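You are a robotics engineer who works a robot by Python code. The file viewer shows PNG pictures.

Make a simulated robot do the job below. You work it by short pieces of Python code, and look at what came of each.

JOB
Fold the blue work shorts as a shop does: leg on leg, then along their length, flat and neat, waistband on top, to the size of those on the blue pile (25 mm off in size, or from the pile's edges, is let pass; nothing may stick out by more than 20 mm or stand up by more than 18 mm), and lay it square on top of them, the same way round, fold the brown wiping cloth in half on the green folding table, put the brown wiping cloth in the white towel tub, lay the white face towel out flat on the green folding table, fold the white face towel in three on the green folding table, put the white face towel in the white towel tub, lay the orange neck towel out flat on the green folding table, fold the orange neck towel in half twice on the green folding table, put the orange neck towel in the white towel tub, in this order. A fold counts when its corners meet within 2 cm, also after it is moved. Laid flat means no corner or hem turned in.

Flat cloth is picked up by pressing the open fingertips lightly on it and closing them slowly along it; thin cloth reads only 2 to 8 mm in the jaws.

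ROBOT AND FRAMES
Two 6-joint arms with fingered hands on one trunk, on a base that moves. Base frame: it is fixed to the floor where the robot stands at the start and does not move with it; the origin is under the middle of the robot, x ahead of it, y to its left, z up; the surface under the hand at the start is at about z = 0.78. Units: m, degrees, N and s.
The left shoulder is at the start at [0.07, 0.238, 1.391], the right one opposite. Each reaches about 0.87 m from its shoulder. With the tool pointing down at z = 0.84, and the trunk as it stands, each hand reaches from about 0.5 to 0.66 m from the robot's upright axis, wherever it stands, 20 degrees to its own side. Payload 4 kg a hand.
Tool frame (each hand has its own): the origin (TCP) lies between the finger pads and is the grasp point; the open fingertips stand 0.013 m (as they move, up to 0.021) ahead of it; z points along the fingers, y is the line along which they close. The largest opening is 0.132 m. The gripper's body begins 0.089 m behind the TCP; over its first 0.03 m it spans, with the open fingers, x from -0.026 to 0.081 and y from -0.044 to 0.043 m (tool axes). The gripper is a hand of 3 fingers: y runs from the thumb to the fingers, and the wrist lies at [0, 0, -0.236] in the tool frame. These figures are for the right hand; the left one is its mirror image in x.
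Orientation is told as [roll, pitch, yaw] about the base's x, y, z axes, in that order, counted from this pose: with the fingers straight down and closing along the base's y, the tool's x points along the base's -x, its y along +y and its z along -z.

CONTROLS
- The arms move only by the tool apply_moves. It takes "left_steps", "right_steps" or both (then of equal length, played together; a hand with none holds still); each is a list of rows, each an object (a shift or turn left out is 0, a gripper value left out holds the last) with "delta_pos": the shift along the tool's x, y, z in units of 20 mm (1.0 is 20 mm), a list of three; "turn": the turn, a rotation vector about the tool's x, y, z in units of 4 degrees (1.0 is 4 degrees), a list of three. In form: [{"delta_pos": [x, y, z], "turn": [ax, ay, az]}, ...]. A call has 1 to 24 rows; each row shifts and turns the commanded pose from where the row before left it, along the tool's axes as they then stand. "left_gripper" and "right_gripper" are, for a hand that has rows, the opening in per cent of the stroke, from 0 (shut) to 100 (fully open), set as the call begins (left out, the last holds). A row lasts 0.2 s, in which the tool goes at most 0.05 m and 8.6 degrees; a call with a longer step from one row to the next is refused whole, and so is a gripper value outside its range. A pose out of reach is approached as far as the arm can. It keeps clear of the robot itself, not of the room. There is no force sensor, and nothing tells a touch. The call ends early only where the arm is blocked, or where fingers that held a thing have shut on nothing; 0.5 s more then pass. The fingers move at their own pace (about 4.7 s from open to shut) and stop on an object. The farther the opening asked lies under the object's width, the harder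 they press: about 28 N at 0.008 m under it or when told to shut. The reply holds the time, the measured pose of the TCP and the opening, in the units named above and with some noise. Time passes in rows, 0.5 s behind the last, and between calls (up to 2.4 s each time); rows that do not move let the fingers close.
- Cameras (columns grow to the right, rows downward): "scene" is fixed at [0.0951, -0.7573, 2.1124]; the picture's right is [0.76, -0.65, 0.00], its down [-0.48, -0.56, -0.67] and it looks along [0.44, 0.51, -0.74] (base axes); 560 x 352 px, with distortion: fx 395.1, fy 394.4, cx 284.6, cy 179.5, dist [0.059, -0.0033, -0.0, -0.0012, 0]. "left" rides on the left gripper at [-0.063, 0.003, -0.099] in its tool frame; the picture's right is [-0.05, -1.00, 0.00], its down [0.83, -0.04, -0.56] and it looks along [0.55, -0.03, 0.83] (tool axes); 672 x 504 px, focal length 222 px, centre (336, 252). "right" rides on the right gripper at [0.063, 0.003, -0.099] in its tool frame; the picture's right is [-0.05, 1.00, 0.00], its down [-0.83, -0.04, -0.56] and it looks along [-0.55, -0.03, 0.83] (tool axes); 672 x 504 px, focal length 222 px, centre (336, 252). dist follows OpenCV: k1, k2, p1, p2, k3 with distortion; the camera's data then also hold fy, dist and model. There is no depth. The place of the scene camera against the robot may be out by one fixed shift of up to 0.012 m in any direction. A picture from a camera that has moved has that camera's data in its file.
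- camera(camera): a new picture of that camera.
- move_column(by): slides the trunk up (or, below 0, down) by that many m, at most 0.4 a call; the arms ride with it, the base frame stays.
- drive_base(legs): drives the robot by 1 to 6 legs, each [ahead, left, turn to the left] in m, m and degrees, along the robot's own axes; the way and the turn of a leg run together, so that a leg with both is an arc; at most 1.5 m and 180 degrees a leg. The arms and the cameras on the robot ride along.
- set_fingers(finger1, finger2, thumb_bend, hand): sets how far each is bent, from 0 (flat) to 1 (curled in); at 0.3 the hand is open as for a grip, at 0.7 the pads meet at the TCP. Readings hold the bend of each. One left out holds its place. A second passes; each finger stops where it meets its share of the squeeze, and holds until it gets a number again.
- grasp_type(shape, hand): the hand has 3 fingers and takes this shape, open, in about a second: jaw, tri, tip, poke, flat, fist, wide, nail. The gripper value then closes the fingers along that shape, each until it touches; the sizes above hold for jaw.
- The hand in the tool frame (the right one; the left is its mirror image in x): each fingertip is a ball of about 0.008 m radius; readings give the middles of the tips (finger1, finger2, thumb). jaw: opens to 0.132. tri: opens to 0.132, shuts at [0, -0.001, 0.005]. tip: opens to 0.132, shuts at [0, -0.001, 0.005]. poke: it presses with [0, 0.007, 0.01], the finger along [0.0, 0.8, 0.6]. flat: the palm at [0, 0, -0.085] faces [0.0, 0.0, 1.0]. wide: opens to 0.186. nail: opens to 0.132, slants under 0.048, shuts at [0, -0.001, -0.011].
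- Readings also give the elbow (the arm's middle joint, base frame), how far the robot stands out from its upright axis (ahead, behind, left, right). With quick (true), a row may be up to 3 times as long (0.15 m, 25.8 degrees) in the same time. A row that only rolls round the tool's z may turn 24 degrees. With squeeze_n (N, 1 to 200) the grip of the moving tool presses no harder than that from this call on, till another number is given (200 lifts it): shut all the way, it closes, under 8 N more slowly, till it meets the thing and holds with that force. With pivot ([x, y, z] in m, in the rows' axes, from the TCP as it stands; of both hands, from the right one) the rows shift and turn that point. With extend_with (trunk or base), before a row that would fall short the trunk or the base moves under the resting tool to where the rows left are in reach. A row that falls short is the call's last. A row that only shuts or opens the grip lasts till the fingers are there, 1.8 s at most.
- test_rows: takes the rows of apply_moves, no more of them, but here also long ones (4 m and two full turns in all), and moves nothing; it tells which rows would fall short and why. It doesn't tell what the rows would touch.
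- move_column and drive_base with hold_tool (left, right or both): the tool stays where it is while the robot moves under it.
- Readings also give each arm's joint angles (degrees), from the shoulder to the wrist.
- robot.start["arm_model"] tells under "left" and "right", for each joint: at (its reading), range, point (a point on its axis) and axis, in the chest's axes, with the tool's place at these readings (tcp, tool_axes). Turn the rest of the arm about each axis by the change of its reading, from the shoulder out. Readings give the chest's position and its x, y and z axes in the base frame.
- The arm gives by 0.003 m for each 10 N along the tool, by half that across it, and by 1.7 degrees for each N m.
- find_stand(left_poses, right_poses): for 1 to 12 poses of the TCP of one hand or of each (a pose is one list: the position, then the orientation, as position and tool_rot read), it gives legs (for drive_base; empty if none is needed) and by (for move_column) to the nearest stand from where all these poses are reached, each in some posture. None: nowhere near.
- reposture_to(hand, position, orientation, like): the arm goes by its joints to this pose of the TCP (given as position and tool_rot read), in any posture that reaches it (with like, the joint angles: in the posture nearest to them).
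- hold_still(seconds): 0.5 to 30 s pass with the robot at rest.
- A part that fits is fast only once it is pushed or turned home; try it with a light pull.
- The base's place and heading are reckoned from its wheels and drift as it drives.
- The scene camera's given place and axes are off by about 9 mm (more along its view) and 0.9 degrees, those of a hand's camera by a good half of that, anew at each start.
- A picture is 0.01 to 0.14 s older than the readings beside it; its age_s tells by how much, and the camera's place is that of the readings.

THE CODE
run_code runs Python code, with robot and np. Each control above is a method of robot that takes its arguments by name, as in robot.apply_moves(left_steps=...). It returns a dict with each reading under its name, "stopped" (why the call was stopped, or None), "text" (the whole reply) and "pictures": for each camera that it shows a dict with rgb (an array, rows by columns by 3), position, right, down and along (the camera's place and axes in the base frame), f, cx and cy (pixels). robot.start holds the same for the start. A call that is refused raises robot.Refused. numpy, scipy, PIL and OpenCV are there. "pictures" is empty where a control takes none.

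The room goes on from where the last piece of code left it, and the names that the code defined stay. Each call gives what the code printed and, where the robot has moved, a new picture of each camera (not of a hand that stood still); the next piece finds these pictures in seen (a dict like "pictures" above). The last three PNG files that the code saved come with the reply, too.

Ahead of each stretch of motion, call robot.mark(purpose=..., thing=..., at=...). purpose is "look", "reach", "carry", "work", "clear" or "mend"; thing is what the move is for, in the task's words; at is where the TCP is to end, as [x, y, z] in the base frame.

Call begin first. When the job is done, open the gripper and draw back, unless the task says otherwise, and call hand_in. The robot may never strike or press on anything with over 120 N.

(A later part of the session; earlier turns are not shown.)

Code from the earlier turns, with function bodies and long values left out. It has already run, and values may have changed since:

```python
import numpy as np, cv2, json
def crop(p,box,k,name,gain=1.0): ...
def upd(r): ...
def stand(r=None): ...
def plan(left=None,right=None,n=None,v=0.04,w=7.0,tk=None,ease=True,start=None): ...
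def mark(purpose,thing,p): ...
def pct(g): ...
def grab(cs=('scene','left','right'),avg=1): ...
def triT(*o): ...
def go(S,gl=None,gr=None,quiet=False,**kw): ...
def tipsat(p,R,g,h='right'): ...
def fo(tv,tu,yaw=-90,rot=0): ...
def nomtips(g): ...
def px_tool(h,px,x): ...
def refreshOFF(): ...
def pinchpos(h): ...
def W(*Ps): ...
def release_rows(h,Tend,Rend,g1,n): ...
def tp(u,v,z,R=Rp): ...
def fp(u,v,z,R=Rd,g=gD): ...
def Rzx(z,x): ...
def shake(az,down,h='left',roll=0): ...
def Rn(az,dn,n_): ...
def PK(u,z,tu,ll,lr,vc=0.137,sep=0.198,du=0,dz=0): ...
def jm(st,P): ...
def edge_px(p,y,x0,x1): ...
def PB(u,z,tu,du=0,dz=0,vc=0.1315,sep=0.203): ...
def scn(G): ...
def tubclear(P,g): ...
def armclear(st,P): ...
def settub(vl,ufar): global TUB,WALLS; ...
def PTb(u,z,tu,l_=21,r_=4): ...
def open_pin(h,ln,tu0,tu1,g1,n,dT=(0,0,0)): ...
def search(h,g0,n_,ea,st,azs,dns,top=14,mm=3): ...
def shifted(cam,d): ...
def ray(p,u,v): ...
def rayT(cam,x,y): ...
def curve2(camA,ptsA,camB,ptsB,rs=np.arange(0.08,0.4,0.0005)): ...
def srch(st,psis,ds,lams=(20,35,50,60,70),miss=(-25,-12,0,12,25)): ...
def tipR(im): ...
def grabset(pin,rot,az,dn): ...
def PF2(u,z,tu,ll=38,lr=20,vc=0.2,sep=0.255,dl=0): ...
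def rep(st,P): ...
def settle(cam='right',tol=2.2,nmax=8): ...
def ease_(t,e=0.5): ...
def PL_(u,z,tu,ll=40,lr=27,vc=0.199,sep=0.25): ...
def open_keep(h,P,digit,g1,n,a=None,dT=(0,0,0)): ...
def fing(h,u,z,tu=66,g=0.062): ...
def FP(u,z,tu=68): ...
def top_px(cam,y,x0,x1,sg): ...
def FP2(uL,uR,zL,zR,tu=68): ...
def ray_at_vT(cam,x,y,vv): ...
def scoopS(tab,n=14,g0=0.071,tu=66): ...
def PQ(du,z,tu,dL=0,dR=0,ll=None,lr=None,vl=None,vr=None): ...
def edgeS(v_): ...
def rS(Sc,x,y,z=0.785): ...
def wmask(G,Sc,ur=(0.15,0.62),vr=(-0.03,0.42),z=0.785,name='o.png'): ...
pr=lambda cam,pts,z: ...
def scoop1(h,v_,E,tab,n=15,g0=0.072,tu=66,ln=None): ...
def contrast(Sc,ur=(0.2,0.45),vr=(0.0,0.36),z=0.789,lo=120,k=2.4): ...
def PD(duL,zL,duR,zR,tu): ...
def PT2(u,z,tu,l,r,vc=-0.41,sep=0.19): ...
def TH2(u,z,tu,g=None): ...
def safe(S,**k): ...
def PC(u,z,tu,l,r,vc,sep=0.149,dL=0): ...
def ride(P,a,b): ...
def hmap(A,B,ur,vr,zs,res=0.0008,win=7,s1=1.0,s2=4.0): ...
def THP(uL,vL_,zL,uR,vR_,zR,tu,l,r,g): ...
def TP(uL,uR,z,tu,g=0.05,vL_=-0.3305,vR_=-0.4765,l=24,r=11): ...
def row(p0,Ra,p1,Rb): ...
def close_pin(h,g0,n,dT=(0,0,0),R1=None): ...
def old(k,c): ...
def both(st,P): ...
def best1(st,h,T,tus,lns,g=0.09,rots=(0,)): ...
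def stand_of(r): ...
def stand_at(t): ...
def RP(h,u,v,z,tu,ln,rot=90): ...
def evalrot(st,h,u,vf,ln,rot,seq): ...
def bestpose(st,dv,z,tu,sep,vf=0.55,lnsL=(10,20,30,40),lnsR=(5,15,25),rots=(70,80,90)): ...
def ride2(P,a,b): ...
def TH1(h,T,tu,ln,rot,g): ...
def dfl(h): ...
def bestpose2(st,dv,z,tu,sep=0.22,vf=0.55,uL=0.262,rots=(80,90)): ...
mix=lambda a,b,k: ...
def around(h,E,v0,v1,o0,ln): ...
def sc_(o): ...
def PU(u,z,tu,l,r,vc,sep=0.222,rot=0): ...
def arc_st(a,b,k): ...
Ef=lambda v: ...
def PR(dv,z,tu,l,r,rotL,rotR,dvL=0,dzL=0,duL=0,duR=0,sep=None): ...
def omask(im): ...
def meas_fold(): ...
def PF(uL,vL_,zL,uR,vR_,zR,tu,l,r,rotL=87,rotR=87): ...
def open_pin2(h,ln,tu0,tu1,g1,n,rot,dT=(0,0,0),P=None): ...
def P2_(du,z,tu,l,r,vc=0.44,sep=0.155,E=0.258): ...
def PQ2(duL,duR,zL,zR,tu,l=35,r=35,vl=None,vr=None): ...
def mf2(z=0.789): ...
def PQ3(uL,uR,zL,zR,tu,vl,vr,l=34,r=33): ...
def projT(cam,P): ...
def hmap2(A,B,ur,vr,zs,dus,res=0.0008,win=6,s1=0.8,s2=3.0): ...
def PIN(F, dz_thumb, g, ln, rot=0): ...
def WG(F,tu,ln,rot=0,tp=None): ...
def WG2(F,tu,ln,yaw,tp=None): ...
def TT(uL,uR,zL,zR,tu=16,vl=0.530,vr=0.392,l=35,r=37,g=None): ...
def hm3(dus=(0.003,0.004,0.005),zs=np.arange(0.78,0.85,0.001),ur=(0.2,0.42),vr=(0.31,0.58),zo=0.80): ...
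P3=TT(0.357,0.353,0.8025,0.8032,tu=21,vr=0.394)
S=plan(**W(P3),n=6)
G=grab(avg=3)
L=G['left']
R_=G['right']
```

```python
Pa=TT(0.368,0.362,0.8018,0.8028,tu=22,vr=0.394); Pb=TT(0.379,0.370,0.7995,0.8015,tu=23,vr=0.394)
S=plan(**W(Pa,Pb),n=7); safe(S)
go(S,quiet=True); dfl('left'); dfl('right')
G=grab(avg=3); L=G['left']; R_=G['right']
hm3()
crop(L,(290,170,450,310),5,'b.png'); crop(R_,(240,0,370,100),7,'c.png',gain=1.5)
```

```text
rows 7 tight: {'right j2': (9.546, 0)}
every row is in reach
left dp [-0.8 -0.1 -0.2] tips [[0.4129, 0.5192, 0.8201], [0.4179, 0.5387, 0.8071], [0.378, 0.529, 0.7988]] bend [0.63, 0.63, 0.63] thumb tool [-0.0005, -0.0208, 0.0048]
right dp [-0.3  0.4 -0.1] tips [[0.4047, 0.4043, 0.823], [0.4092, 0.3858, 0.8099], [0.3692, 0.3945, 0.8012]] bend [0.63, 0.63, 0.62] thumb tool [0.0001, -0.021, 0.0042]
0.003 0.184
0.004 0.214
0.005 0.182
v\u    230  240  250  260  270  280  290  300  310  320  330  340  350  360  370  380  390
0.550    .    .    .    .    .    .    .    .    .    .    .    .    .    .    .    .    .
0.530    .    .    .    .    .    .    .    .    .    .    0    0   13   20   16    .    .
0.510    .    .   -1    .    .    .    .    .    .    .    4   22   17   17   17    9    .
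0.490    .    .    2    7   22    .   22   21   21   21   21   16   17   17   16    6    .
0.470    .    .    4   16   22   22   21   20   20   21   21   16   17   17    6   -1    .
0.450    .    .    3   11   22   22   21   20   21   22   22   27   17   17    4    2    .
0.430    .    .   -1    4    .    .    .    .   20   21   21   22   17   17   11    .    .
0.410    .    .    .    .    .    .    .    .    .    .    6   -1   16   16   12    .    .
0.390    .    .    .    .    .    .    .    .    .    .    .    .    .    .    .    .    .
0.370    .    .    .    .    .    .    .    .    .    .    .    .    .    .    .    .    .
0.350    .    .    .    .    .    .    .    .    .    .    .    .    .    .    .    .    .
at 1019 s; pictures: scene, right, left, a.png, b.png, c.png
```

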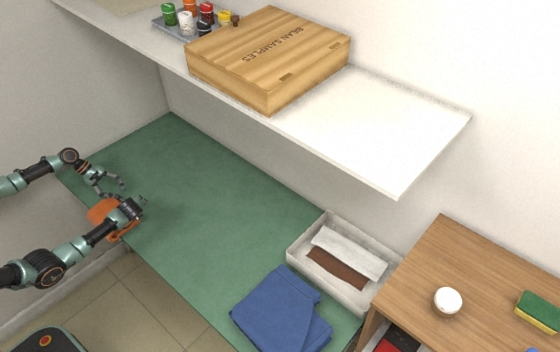

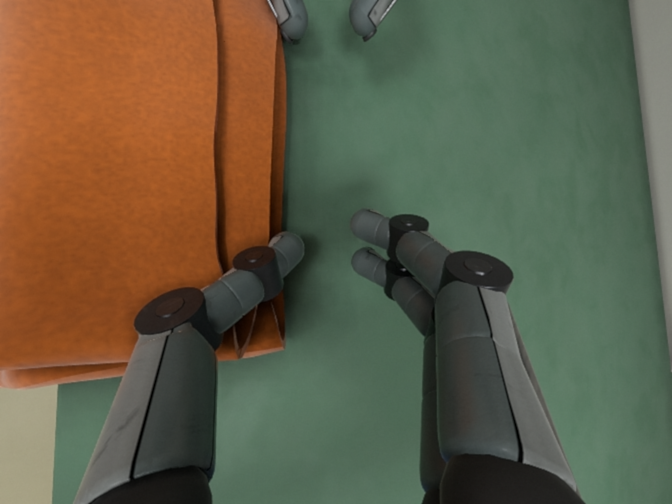

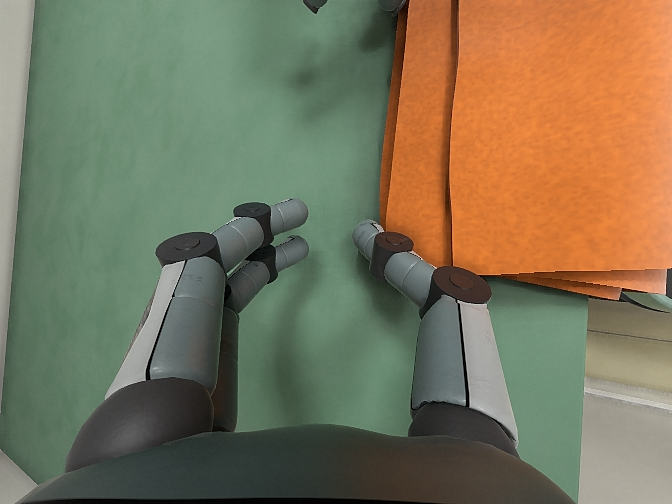

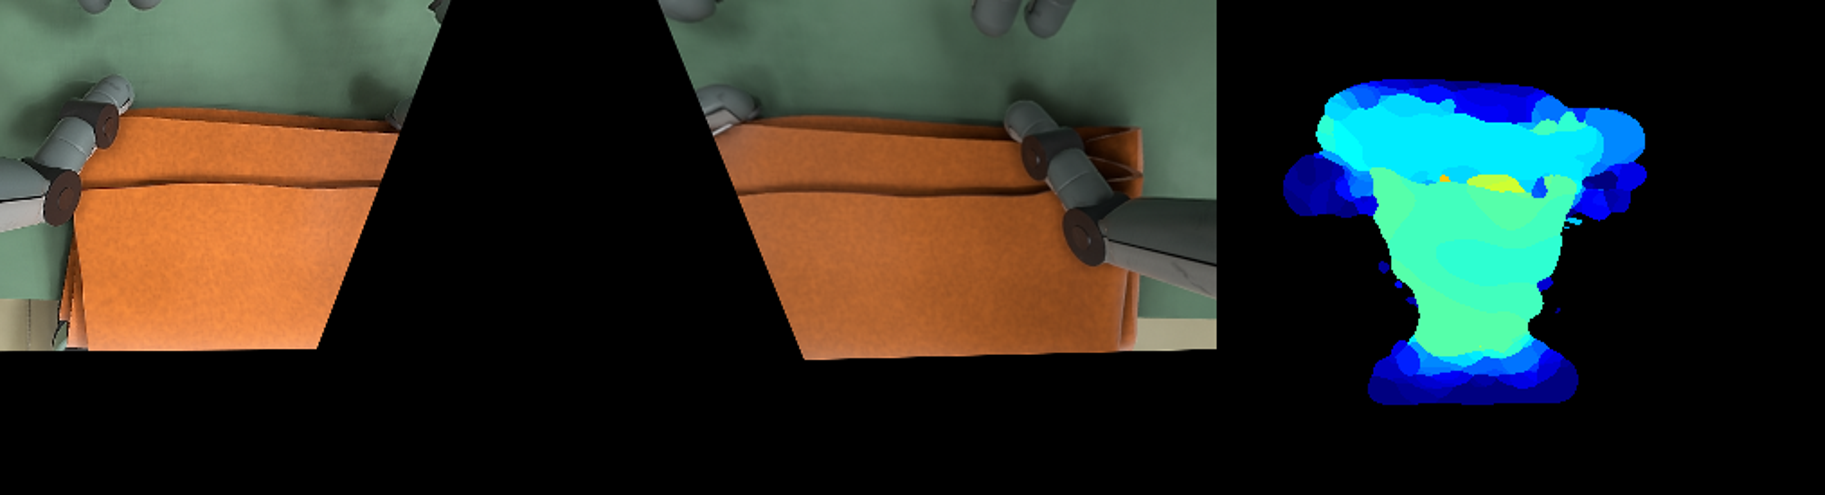

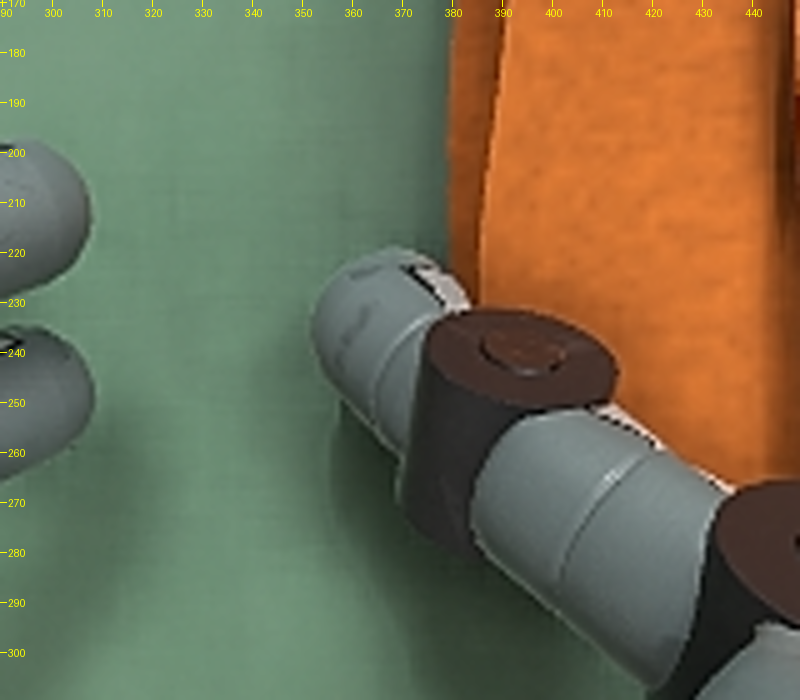

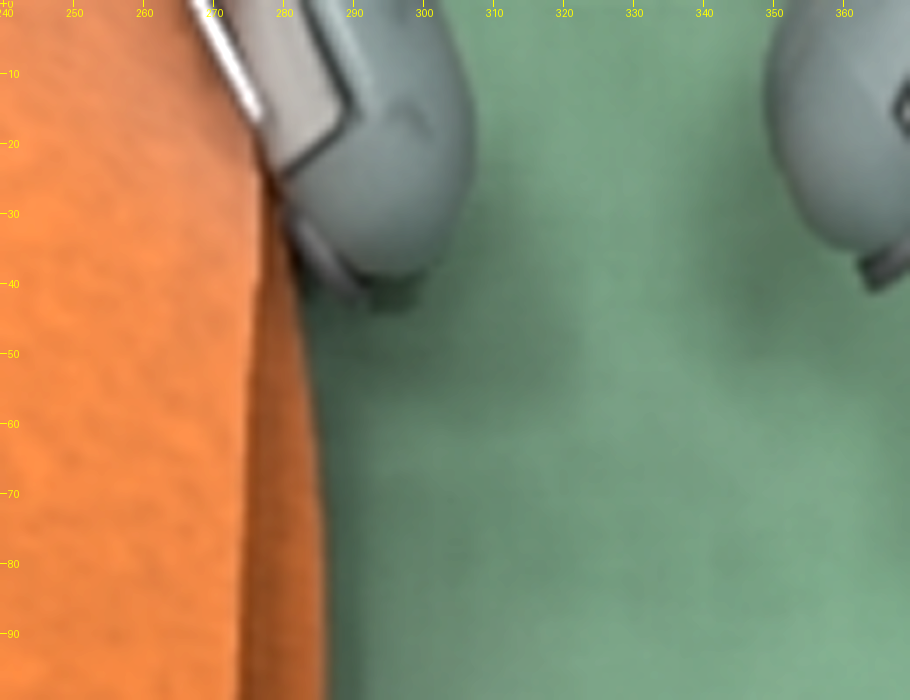

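```python
print('L: A',pr(L,[(379.5,200),(388,120),(397,30)],0.786),'C',pr(L,[(386,225),(395,150),(407,30)],0.798),'D',pr(L,[(453,260),(449,170),(457,40)],0.803))
crop(R_,(190,220,330,380),6,'b.png',gain=1.7)
def PIN2(h,F,dz,g,ln):
    best=None
    for tu in np.arange(-20,20,0.25):
        R=fo(-ln if h=='left' else ln,tu); t=np.array([R@x for x in nomtips(g)]); i=int(np.argmin(t[:2,2]))
        e=abs(t[2,2]-t[i,2]-dz)
        if best is None or e<best[0]: best=(e,tu,R,i,t)
    e,tu,R,i,t=best; p=np.array(F)-t[i]
    return (p,R),tu,(p+t).round(4)
for ll,lr in((15,25),(25,33),(32,35)):
    Pl,tl,Tl=PIN2('left',(0.382,0.533,0.8005),0.0065,0.058,ll); Pr,tr_,Tr=PIN2('right',(0.362,0.357,0.804),0.006,0.044,lr)
    P={'left':Pl,'right':Pr}; print(ll,lr,tl,tr_,both(stand(),P),rep(stand(),P),Tl.tolist(),Tr.tolist())
```

```text
L: A [[0.375, 0.507], [0.372, 0.458], [0.368, 0.403]] C [[0.369, 0.524], [0.365, 0.483], [0.361, 0.417]] D [[0.336, 0.541], [0.339, 0.498], [0.337, 0.435]]
15 25 -2.0 0.0 (4.5, 'arms', 0.068) l:[59, -8, 22, 11, -82, 4] m7 r:[45, -7, 46, 20, -89, 7] m10 [[0.382, 0.533, 0.8005], [0.3822, 0.5098, 0.8067], [0.3082, 0.5217, 0.8072]] [[0.362, 0.3788, 0.8141], [0.362, 0.357, 0.804], [0.302, 0.3675, 0.81]]
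25 33 -0.5 1.25 (8.6, 'arms', 0.108) l:[55, -5, 28, 22, -83, 0] m14 r:[43, -4, 47, 30, -87, 3] m12 [[0.382, 0.533, 0.8005], [0.3821, 0.5112, 0.8106], [0.3081, 0.5225, 0.8071]] [[0.3617, 0.3771, 0.8171], [0.362, 0.357, 0.804], [0.3019, 0.3665, 0.8101]]
32 35 0.5 1.5 (8.2, 'lleftwall', 0.112) l:[54, -2, 28, 31, -82, -4] m13 r:[43, -3, 47, 33, -87, 2] m13 [[0.382, 0.533, 0.8005], [0.3819, 0.5126, 0.8132], [0.3079, 0.5234, 0.8071]] [[0.3616, 0.3767, 0.8178], [0.362, 0.357, 0.804], [0.3018, 0.3663, 0.8101]]
at 1019 s; pictures: b.png
```

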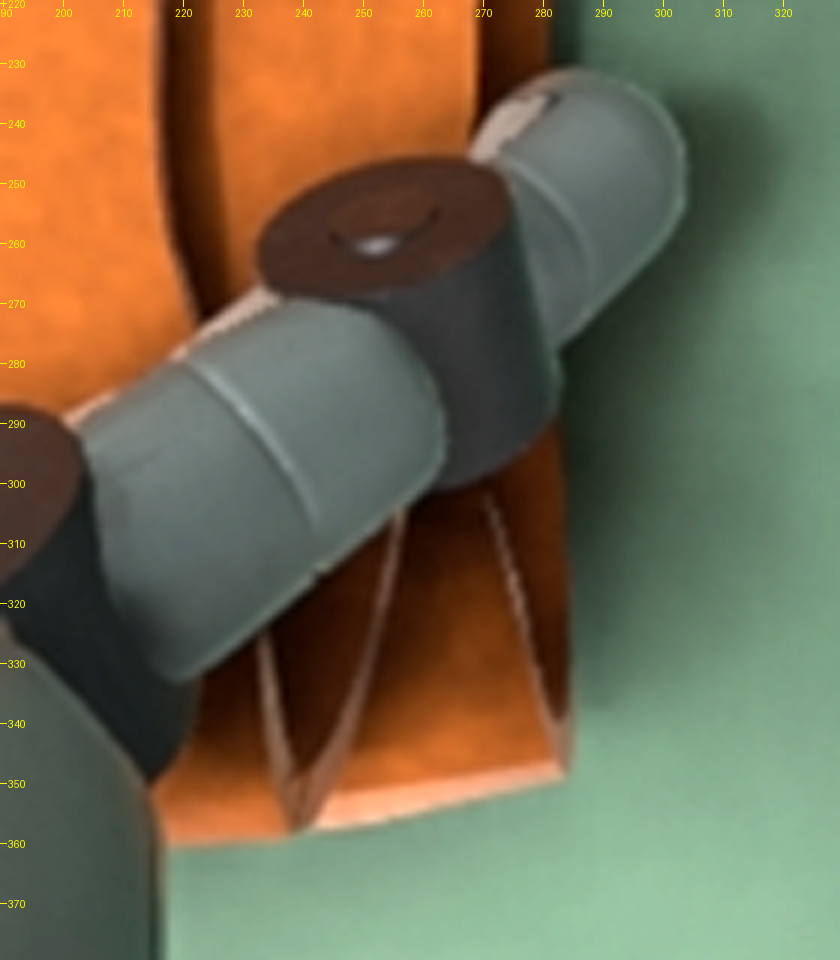

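```python
gL,gR=0.058,0.044
def PP(FL,FR,dzL=0.0065,dzR=0.006,ll=27,lr=33): return {'left':PIN2('left',FL,dzL,gL,ll)[0],'right':PIN2('right',FR,dzR,gR,lr)[0]}
P0=TT(0.376,0.367,0.824,0.828,tu=19,vr=0.390,l=33,r=36)
P1=PP((0.39,0.534,0.829),(0.372,0.362,0.835)); P2=PP((0.383,0.533,0.815),(0.361,0.355,0.821))
S=plan(**W(P0,P1,P2),n=11); safe(S)
mark('mend','orange neck towel: open second fold to even the corners',S['left'][-1][0])
go(S,gl=pct(gL),gr=pct(gR),quiet=True); dfl('left'); dfl('right')
G=grab(avg=3); L=G['left']; R_=G['right']
hm3()
crop(L,(240,170,430,310),5,'b.png'); crop(R_,(250,170,420,320),5,'c.png',gain=1.5)
```

```text
rows 11 tight: {'right j2': (10.524, 0)}
every row is in reach
left dp [-0.7 -0.   0.2] tips [[0.3827, 0.5114, 0.8256], [0.3826, 0.5323, 0.8139], [0.3077, 0.5231, 0.8216]] bend [0.53, 0.53, 0.52] thumb tool [0.0004, -0.0381, 0.0037]
right dp [-0.5  0.4 -0.1] tips [[0.3609, 0.3755, 0.8336], [0.3613, 0.355, 0.8215], [0.2994, 0.3645, 0.8268]] bend [0.57, 0.57, 0.57] thumb tool [-0.0004, -0.0315, 0.004]
0.003 0.175
0.004 0.191
0.005 0.09
v\u    230  240  250  260  270  280  290  300  310  320  330  340  350  360  370  380  390
0.550    .    .    .    .    .    .    .    .    .    .    .    .    .    .    .    .    .
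0.530    .    .    .    .    .   22    .    .    .    .    .   11    .    6    5    .    .
0.510    .    .    .    .    .   27    .    .    .    .    .   23   13   13    8    2    .
0.490    .    .    .    .   24   25   24   22    .    .    .    .   12   12   12   -1    .
0.470    .    .    .   22   23   24   23   22   22    .   55   55   43   14   14    0    .
0.450    .    .    .    .   23   23   22   22   22    .   45    .   24   17   13   -1    .
0.430    .    .    .    .   23   23   23   21   22   23   24   42    .   25   19    .    .
0.410    .    .    .   21   23   23   22   21   21   22   23   34   34   37    6    .    .
0.390    2    3   15   22    .    .    .    .    .    .   13   14   15   19   19    .    .
0.370    .    .    0    2    2    .    .    .    .    .    .    .    .    .    .    .    .
0.350    .    .    .    .    .    .    .    .    .    .    .    .    .    .    .    .    .
at 1022 s; pictures: scene, right, left, a.png, b.png, c.png
```

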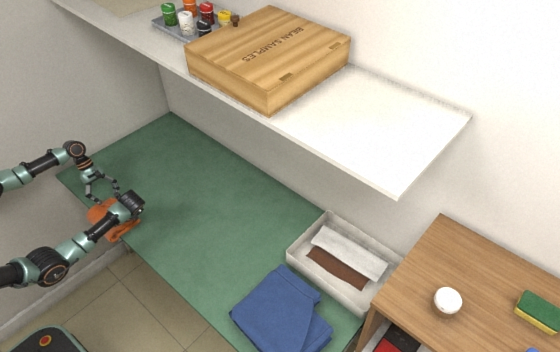

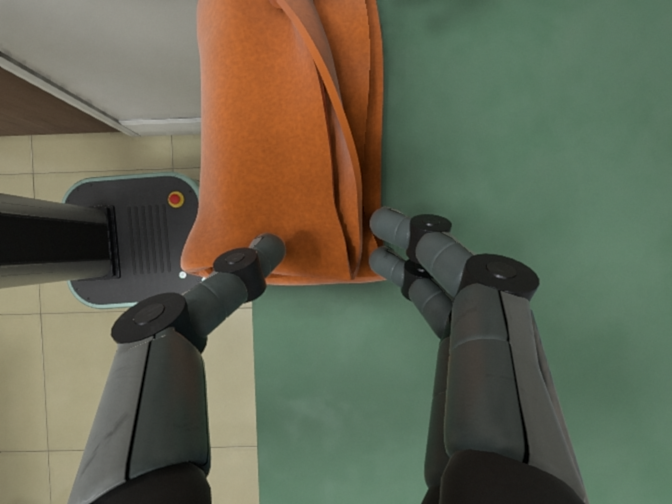

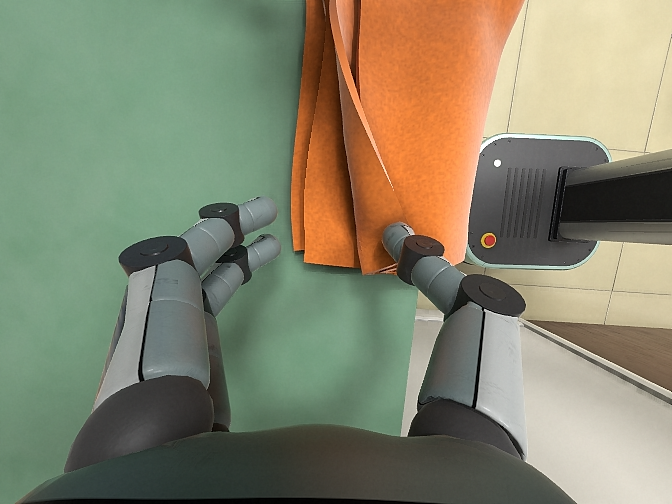

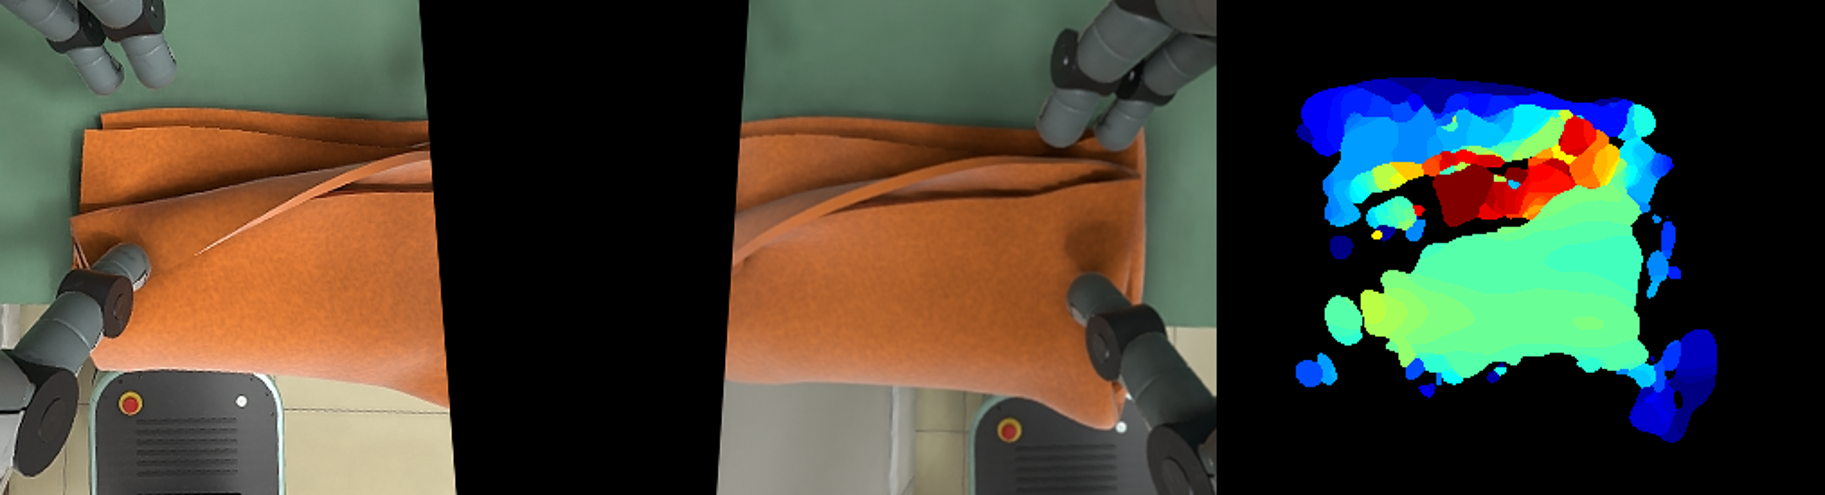

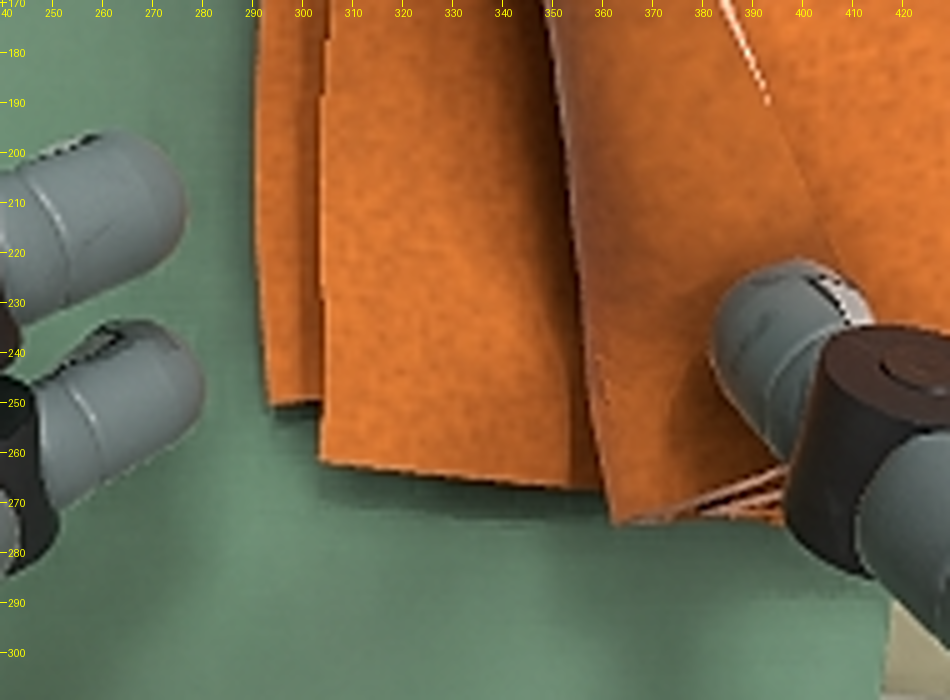

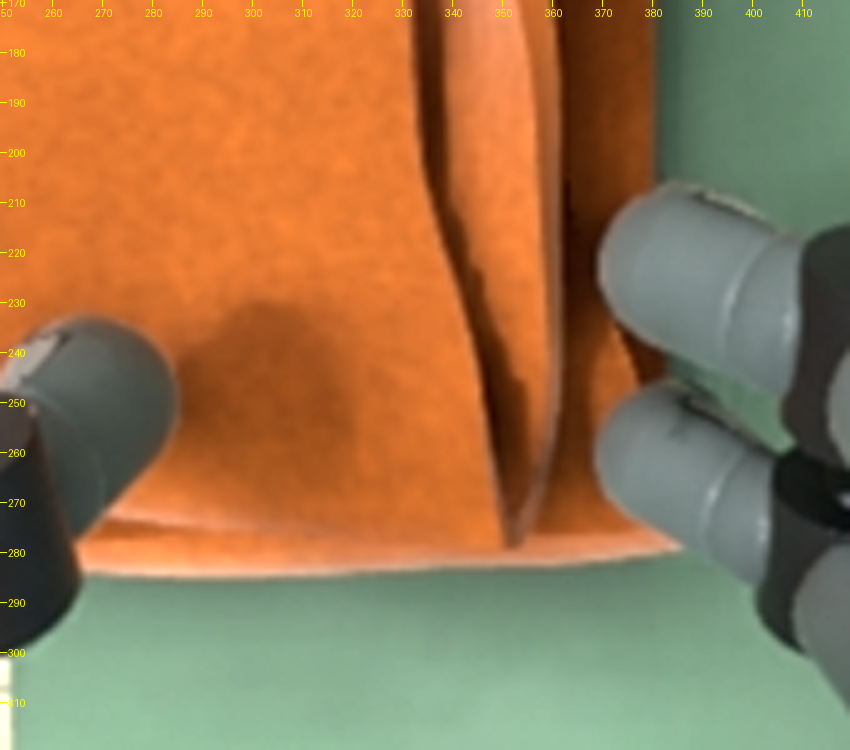

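```python
print('A',pr(L,[(293.5,250.5),(290.5,200)],0.786),'B',pr(L,[(303.5,262),(304,200),(312,120)],0.792),'flap fold',pr(L,[(361,273),(354,220),(348,170)],0.806))
ps=[PIN2('left',F,dz,gL,ln) for F,dz,ln in(((0.365,0.531,0.809),0.012,30),((0.346,0.529,0.804),0.0165,33),((0.3425,0.528,0.797),0.0225,35))]
for P,tu,T in ps: print(tu,T.tolist(),rep(stand(),{'left':P}))
S=plan(left=[p[0] for p in ps],n=8); safe(S)
```

```text
A [[0.372, 0.537], [0.375, 0.502]] B [[0.364, 0.544], [0.365, 0.502], [0.361, 0.451]] flap fold [[0.325, 0.547], [0.332, 0.514], [0.337, 0.484]]
-4.0 [[0.365, 0.531, 0.809], [0.3658, 0.5102, 0.821], [0.2917, 0.5211, 0.821]] l:[52, -3, 33, 28, -89, 1] m15
-7.25 [[0.346, 0.529, 0.804], [0.3476, 0.5089, 0.817], [0.2735, 0.5195, 0.8207]] l:[50, -2, 36, 32, -93, 2] m15
-11.75 [[0.3425, 0.528, 0.797], [0.3453, 0.5083, 0.8105], [0.2716, 0.5187, 0.8196]] l:[60, -2, 15, 34, -87, -2] m1
rows 8 tight: {'left j3': (1.072, 7)}
every row is in reach
at 1022 s; pictures: scene
```

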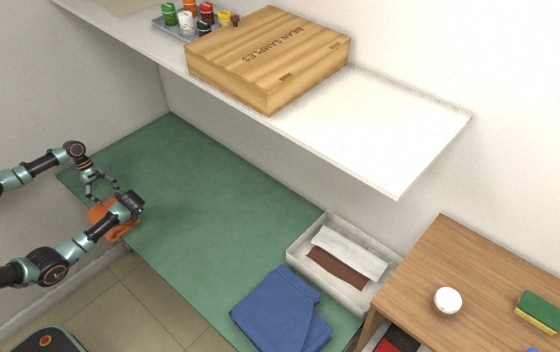

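```python
S=plan(left=[p[0] for p in ps[:2]],n=6); safe(S)
go(S,quiet=True); dfl('left')
G=grab(avg=3); L=G['left']; R_=G['right']
crop(L,(220,150,440,310),4.5,'b.png')
```

```text
rows 6 tight: {}
every row is in reach
left dp [-0.5  0.2 -0.3] tips [[0.3474, 0.5086, 0.8161], [0.3457, 0.5282, 0.8024], [0.2724, 0.5202, 0.8204]] bend [0.53, 0.53, 0.52] thumb tool [0.0004, -0.0381, 0.0037]
at 1024 s; pictures: scene, left, b.png
```

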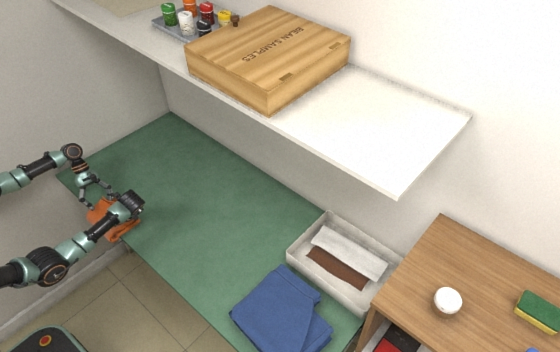

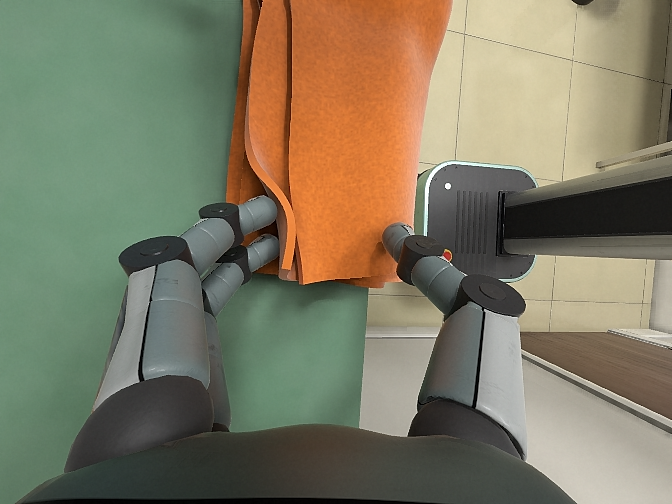

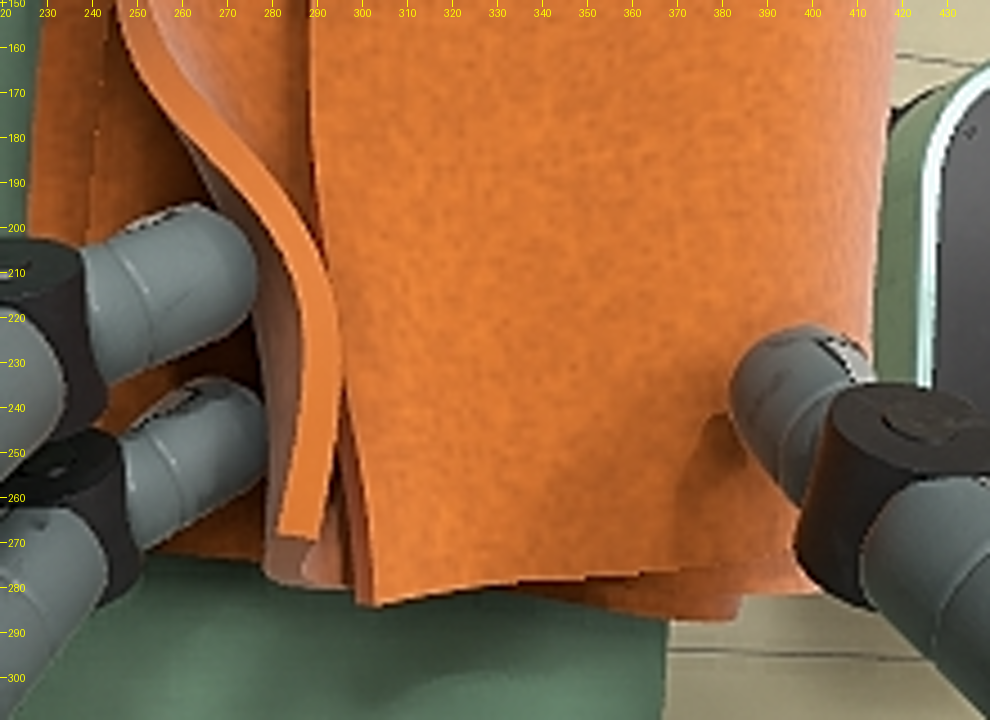

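```python
TIPW=np.array([[0.012,0.0365,0.005],[-0.012,0.0365,0.005],[0,-0.075,0.004]])
def FG(F,tu,ln=33): return WG2(F,tu,ln,-90,TIPW)
for F,tu in (((0.3445,0.528,0.797),-7),((0.36,0.528,0.7968),-5.5),((0.373,0.528,0.7965),-4)):
    P,T=FG(F,tu); print(T.round(3).tolist(),rep(stand(),{'left':P}))
Pa=FG((0.3445,0.528,0.797),-7)[0]; Pb=FG((0.36,0.528,0.797),-5.5)[0]
S1=plan(left=[Pa],n=3); S2=plan(left=[Pb],start={'left':Pa},n=6); S={'left':S1['left']+S2['left']}; safe(S)
r=upd(robot.set_fingers(hand='left',thumb_bend=0.3))
go(S,quiet=True); dfl('left')
G=grab(avg=3); L=G['left']; R_=G['right']
crop(L,(200,120,440,310),4.5,'b.png')
```

```text
[[0.344, 0.528, 0.797], [0.346, 0.508, 0.81], [0.235, 0.518, 0.818]] l:[49, -2, 36, 32, -92, 2] m15
[[0.36, 0.528, 0.797], [0.361, 0.508, 0.81], [0.25, 0.518, 0.815]] l:[54, -2, 26, 32, -87, -2] m12
[[0.373, 0.528, 0.796], [0.374, 0.508, 0.81], [0.262, 0.518, 0.812]] l:X
rows 9 tight: {}
every row is in reach
left dp [-0.7  0.2 -0.1] tips [[0.3607, 0.5076, 0.8096], [0.3582, 0.5279, 0.7968], [0.2474, 0.5189, 0.8147]] bend [0.53, 0.53, 0.31] thumb tool [0.0, -0.0766, 0.0041]
at 1027 s; pictures: scene, left, b.png
```

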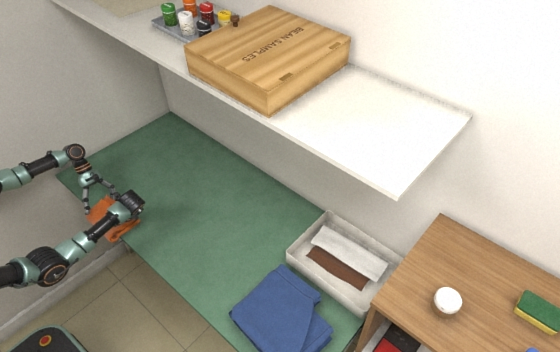

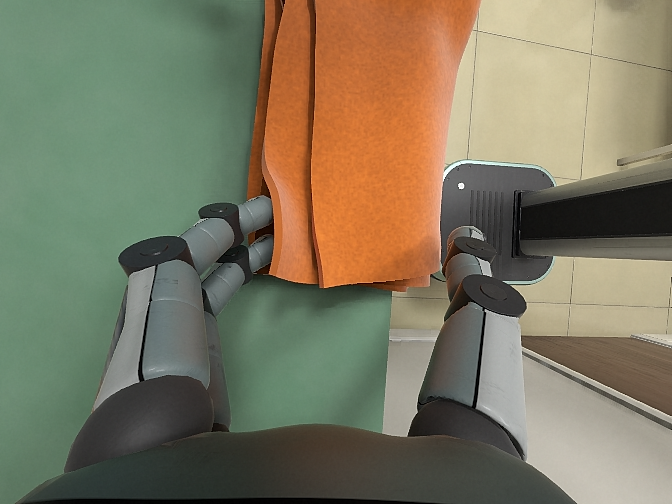

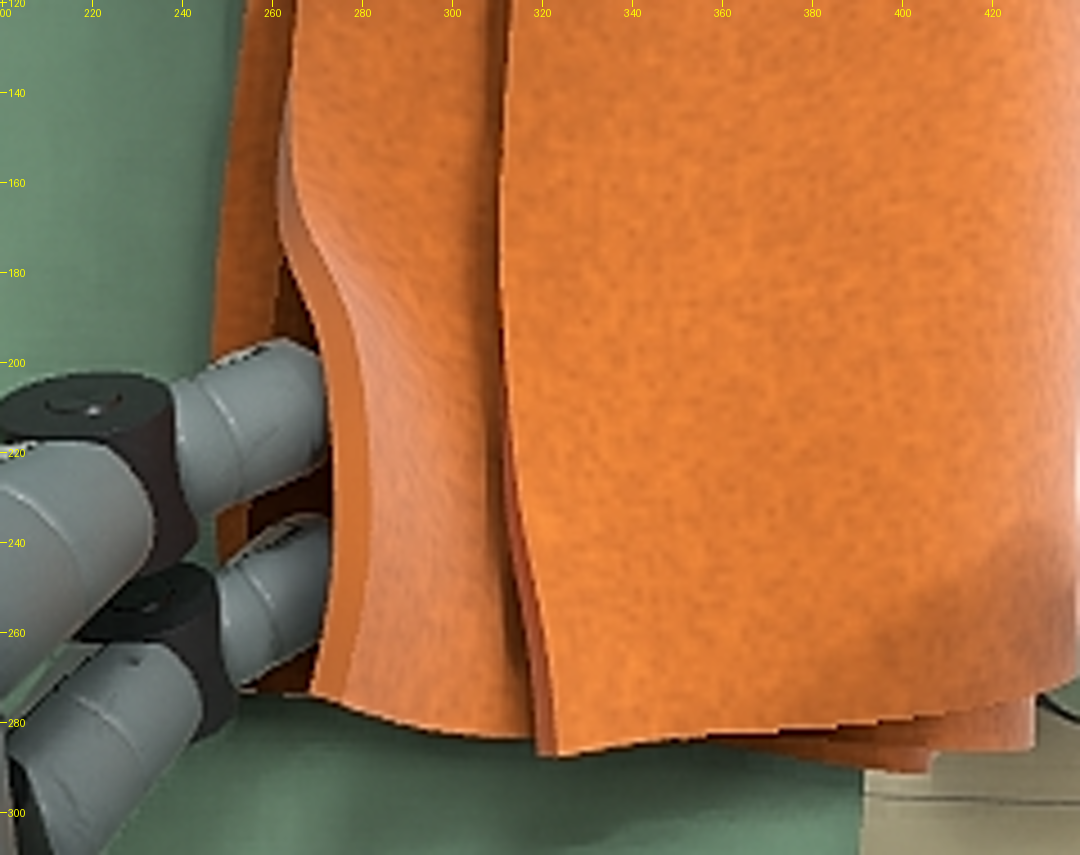

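```python
print('A',pr(L,[(247.5,195),(247.5,240)],0.786),'B',pr(L,[(260,190),(254,235)],0.792))
Pa=FG((0.355,0.527,0.8035),-6)[0]; Pb=FG((0.340,0.526,0.803),-7)[0]; Pc=FG((0.339,0.526,0.7935),-7)[0]
S=plan(left=[Pa,Pb,Pc],n=8); safe(S)
go(S,quiet=True); dfl('left')
G=grab(avg=3); L=G['left']; R_=G['right']
crop(L,(200,120,440,310),4.5,'b.png')
```

```text
A [[0.375, 0.496], [0.374, 0.524]] B [[0.366, 0.493], [0.368, 0.52]]
rows 8 tight: {}
every row is in reach
left dp [-0.5 -0.1  1.9] tips [[0.3403, 0.5053, 0.808], [0.3394, 0.5259, 0.7949], [0.2271, 0.5166, 0.8162]] bend [0.52, 0.53, 0.31] thumb tool [0.0, -0.0766, 0.0041]
at 1029 s; pictures: scene, left, b.png
```

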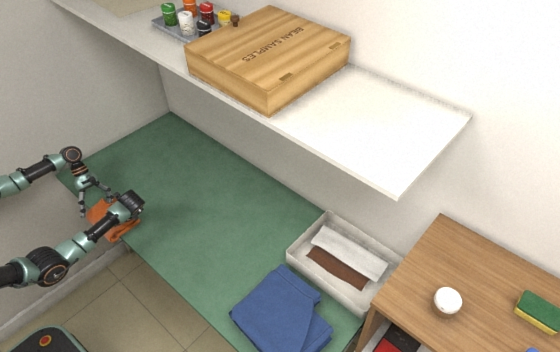

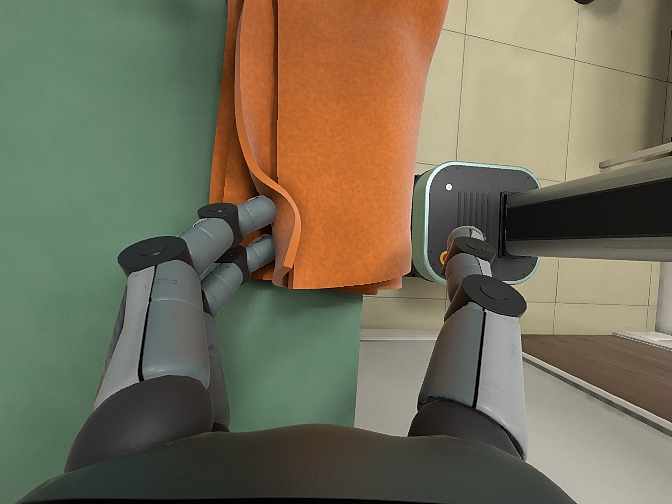

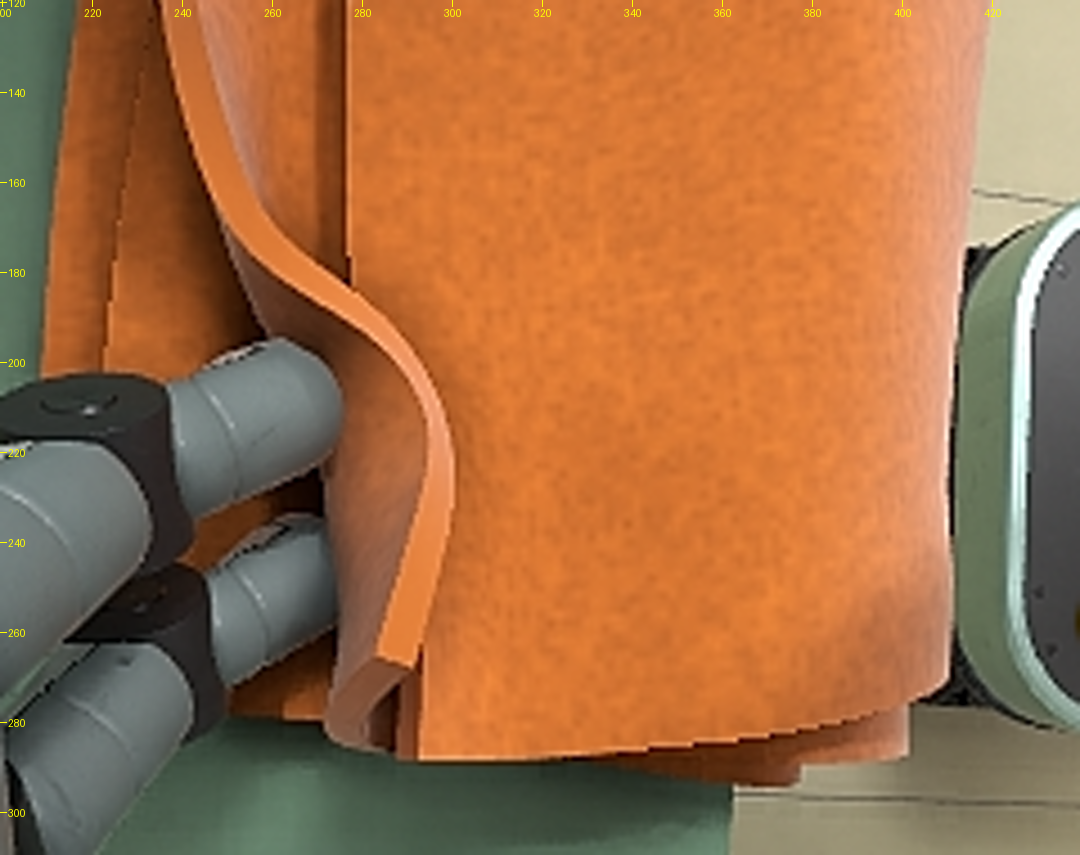

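```python
Pb=FG((0.363,0.526,0.7938),-5)[0]
S=plan(left=[Pb],n=8); safe(S)
go(S,quiet=True); dfl('left')
G=grab(avg=3); L=G['left']; R_=G['right']
crop(L,(200,120,440,310),4.5,'b.png'); crop(R_,(260,0,420,160),5,'c.png',gain=1.4)
```

```text
rows 8 tight: {'left j3': (8.33, 7)}
every row is in reach
left dp [-1.7 -0.1  0.5] tips [[0.3627, 0.5054, 0.8066], [0.3564, 0.5258, 0.7949], [0.2493, 0.5165, 0.812]] bend [0.52, 0.56, 0.31] thumb tool [0.0, -0.0766, 0.0041]
at 1031 s; pictures: scene, left, b.png, c.png
```

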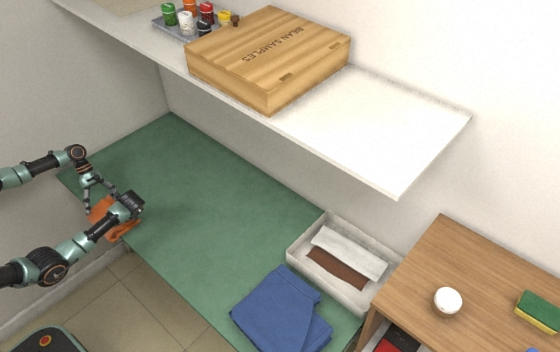

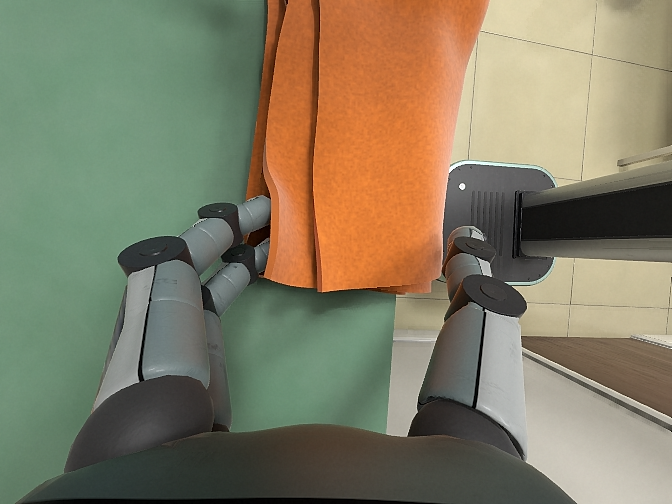

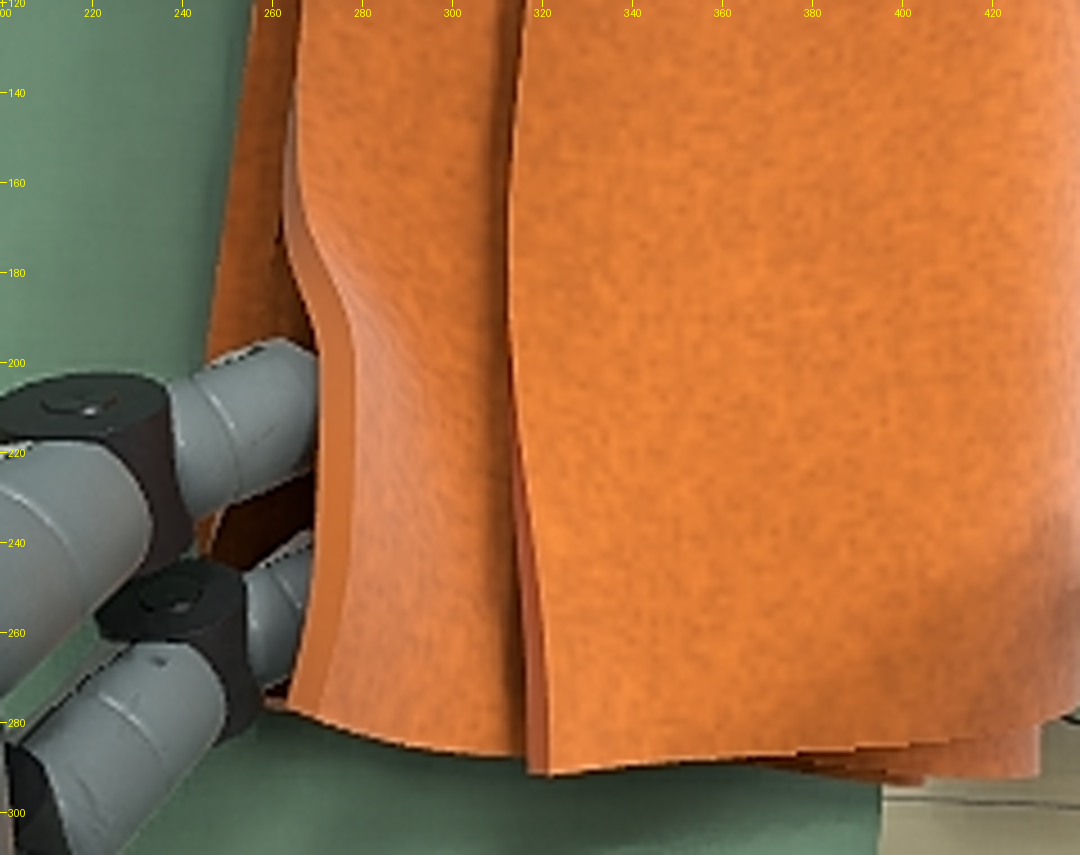

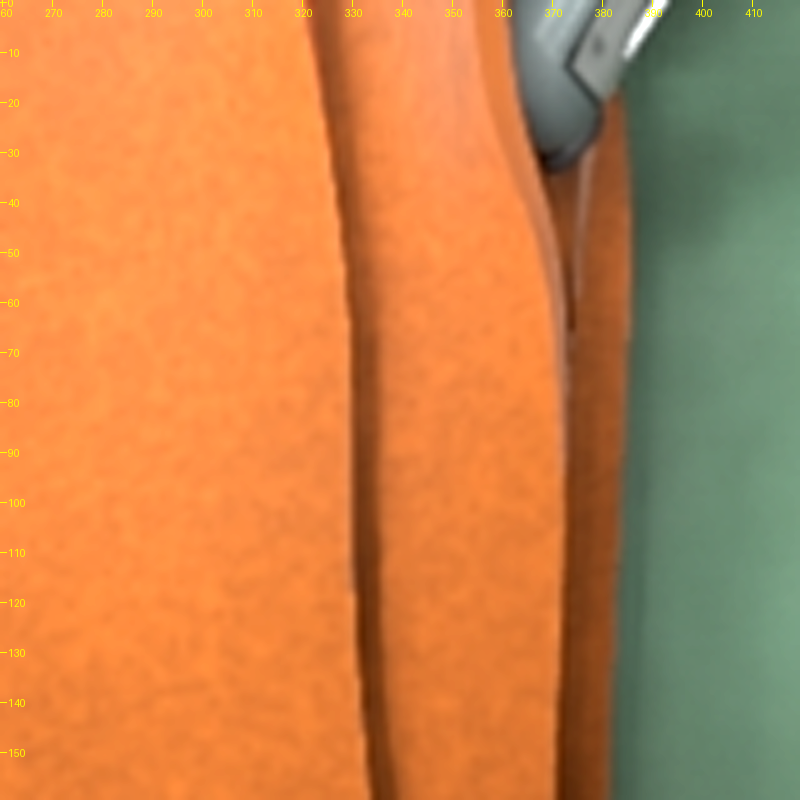

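```python
Pa=FG((0.360,0.527,0.801),-5)[0]; Pb=FG((0.350,0.528,0.803),-6)[0]; Pc=FG((0.342,0.528,0.802),-6)[0]
S1=plan(left=[Pa,Pb,Pc],n=8)
print(tipsat(*Pc,gL).round(3))
tab=np.array([[0.058,0.269,0.8165,-6],[0.046,0.280,0.812,-4],[0.035,0.290,0.808,-2],[0.022,0.300,0.8065,0],[0.010,0.309,0.8068,2],[0.004,0.313,0.808,3]])
gs=[max(0.004,gL-0.0056*(i+0.5)) for i in range(12)]
ip=lambda g,k:np.interp(-g,-tab[:,0],tab[:,k])
S2={'left':[TH1('left',[ip(g,1),0.519,ip(g,2)],ip(g,3),33,0,g) for g in gs]}
for P,g in list(zip(S2['left'],gs))[::2]: print(round(g,3),tipsat(*P,g).round(3).tolist())
safe({'left':S1['left']+S2['left']})
go(S1,gl=pct(gL),quiet=True); dfl('left')
go(S2,gl=0); dfl('left')
G=grab(avg=3); L=G['left']; R_=G['right']
crop(L,(240,140,440,320),5,'b.png'); crop(R_,(250,170,420,320),5,'c.png',gain=1.5)
```

```text
[[0.342 0.528 0.802]
 [0.343 0.508 0.815]
 [0.269 0.518 0.817]]
0.055 [[0.342, 0.529, 0.801], [0.343, 0.508, 0.814], [0.272, 0.519, 0.815]]
0.044 [[0.341, 0.529, 0.8], [0.342, 0.508, 0.813], [0.282, 0.519, 0.811]]
0.033 [[0.34, 0.529, 0.799], [0.341, 0.508, 0.812], [0.292, 0.519, 0.808]]
0.022 [[0.338, 0.529, 0.799], [0.338, 0.508, 0.812], [0.3, 0.519, 0.807]]
0.01 [[0.335, 0.529, 0.8], [0.335, 0.508, 0.813], [0.309, 0.519, 0.807]]
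0.004 [[0.333, 0.529, 0.802], [0.333, 0.508, 0.815], [0.313, 0.519, 0.808]]
rows 20 tight: {'left j3': (10.127, 0)}
every row is in reach
left dp [-1.6 -0.1 -0.3] tips [[0.3424, 0.508, 0.8151], [0.341, 0.5281, 0.8013], [0.2674, 0.5185, 0.8171]] bend [0.53, 0.52, 0.53] thumb tool [-0.0001, -0.0377, 0.0036]
left at [0.3219 0.5211 0.8121] off cmd mm [-1.4 -0.   0.2] gap 0.0 bend [0.69, 0.68, 0.7] q [40.8, -2.3, 0.0, 51.9, 31.3, -89.7, -0.3]
right at [0.3307 0.3631 0.8309] off cmd mm [-0.5  0.8 -0.2] gap 0.0435 bend [0.57, 0.57, 0.57] q [42.3, -4.1, 0.0, 52.9, 29.6, -91.2, 5.3]
stand [-0.304  0.419  1.6    1.249] clock 1035.7 stopped None
left dp [-1.4 -0.   0.2] tips [[0.3294, 0.5068, 0.8132], [0.3333, 0.5281, 0.8017], [0.3132, 0.5179, 0.8067]] bend [0.69, 0.68, 0.7] thumb tool [0.0, -0.0089, 0.0059]
at 1036 s; pictures: scene, left, b.png, c.png
```

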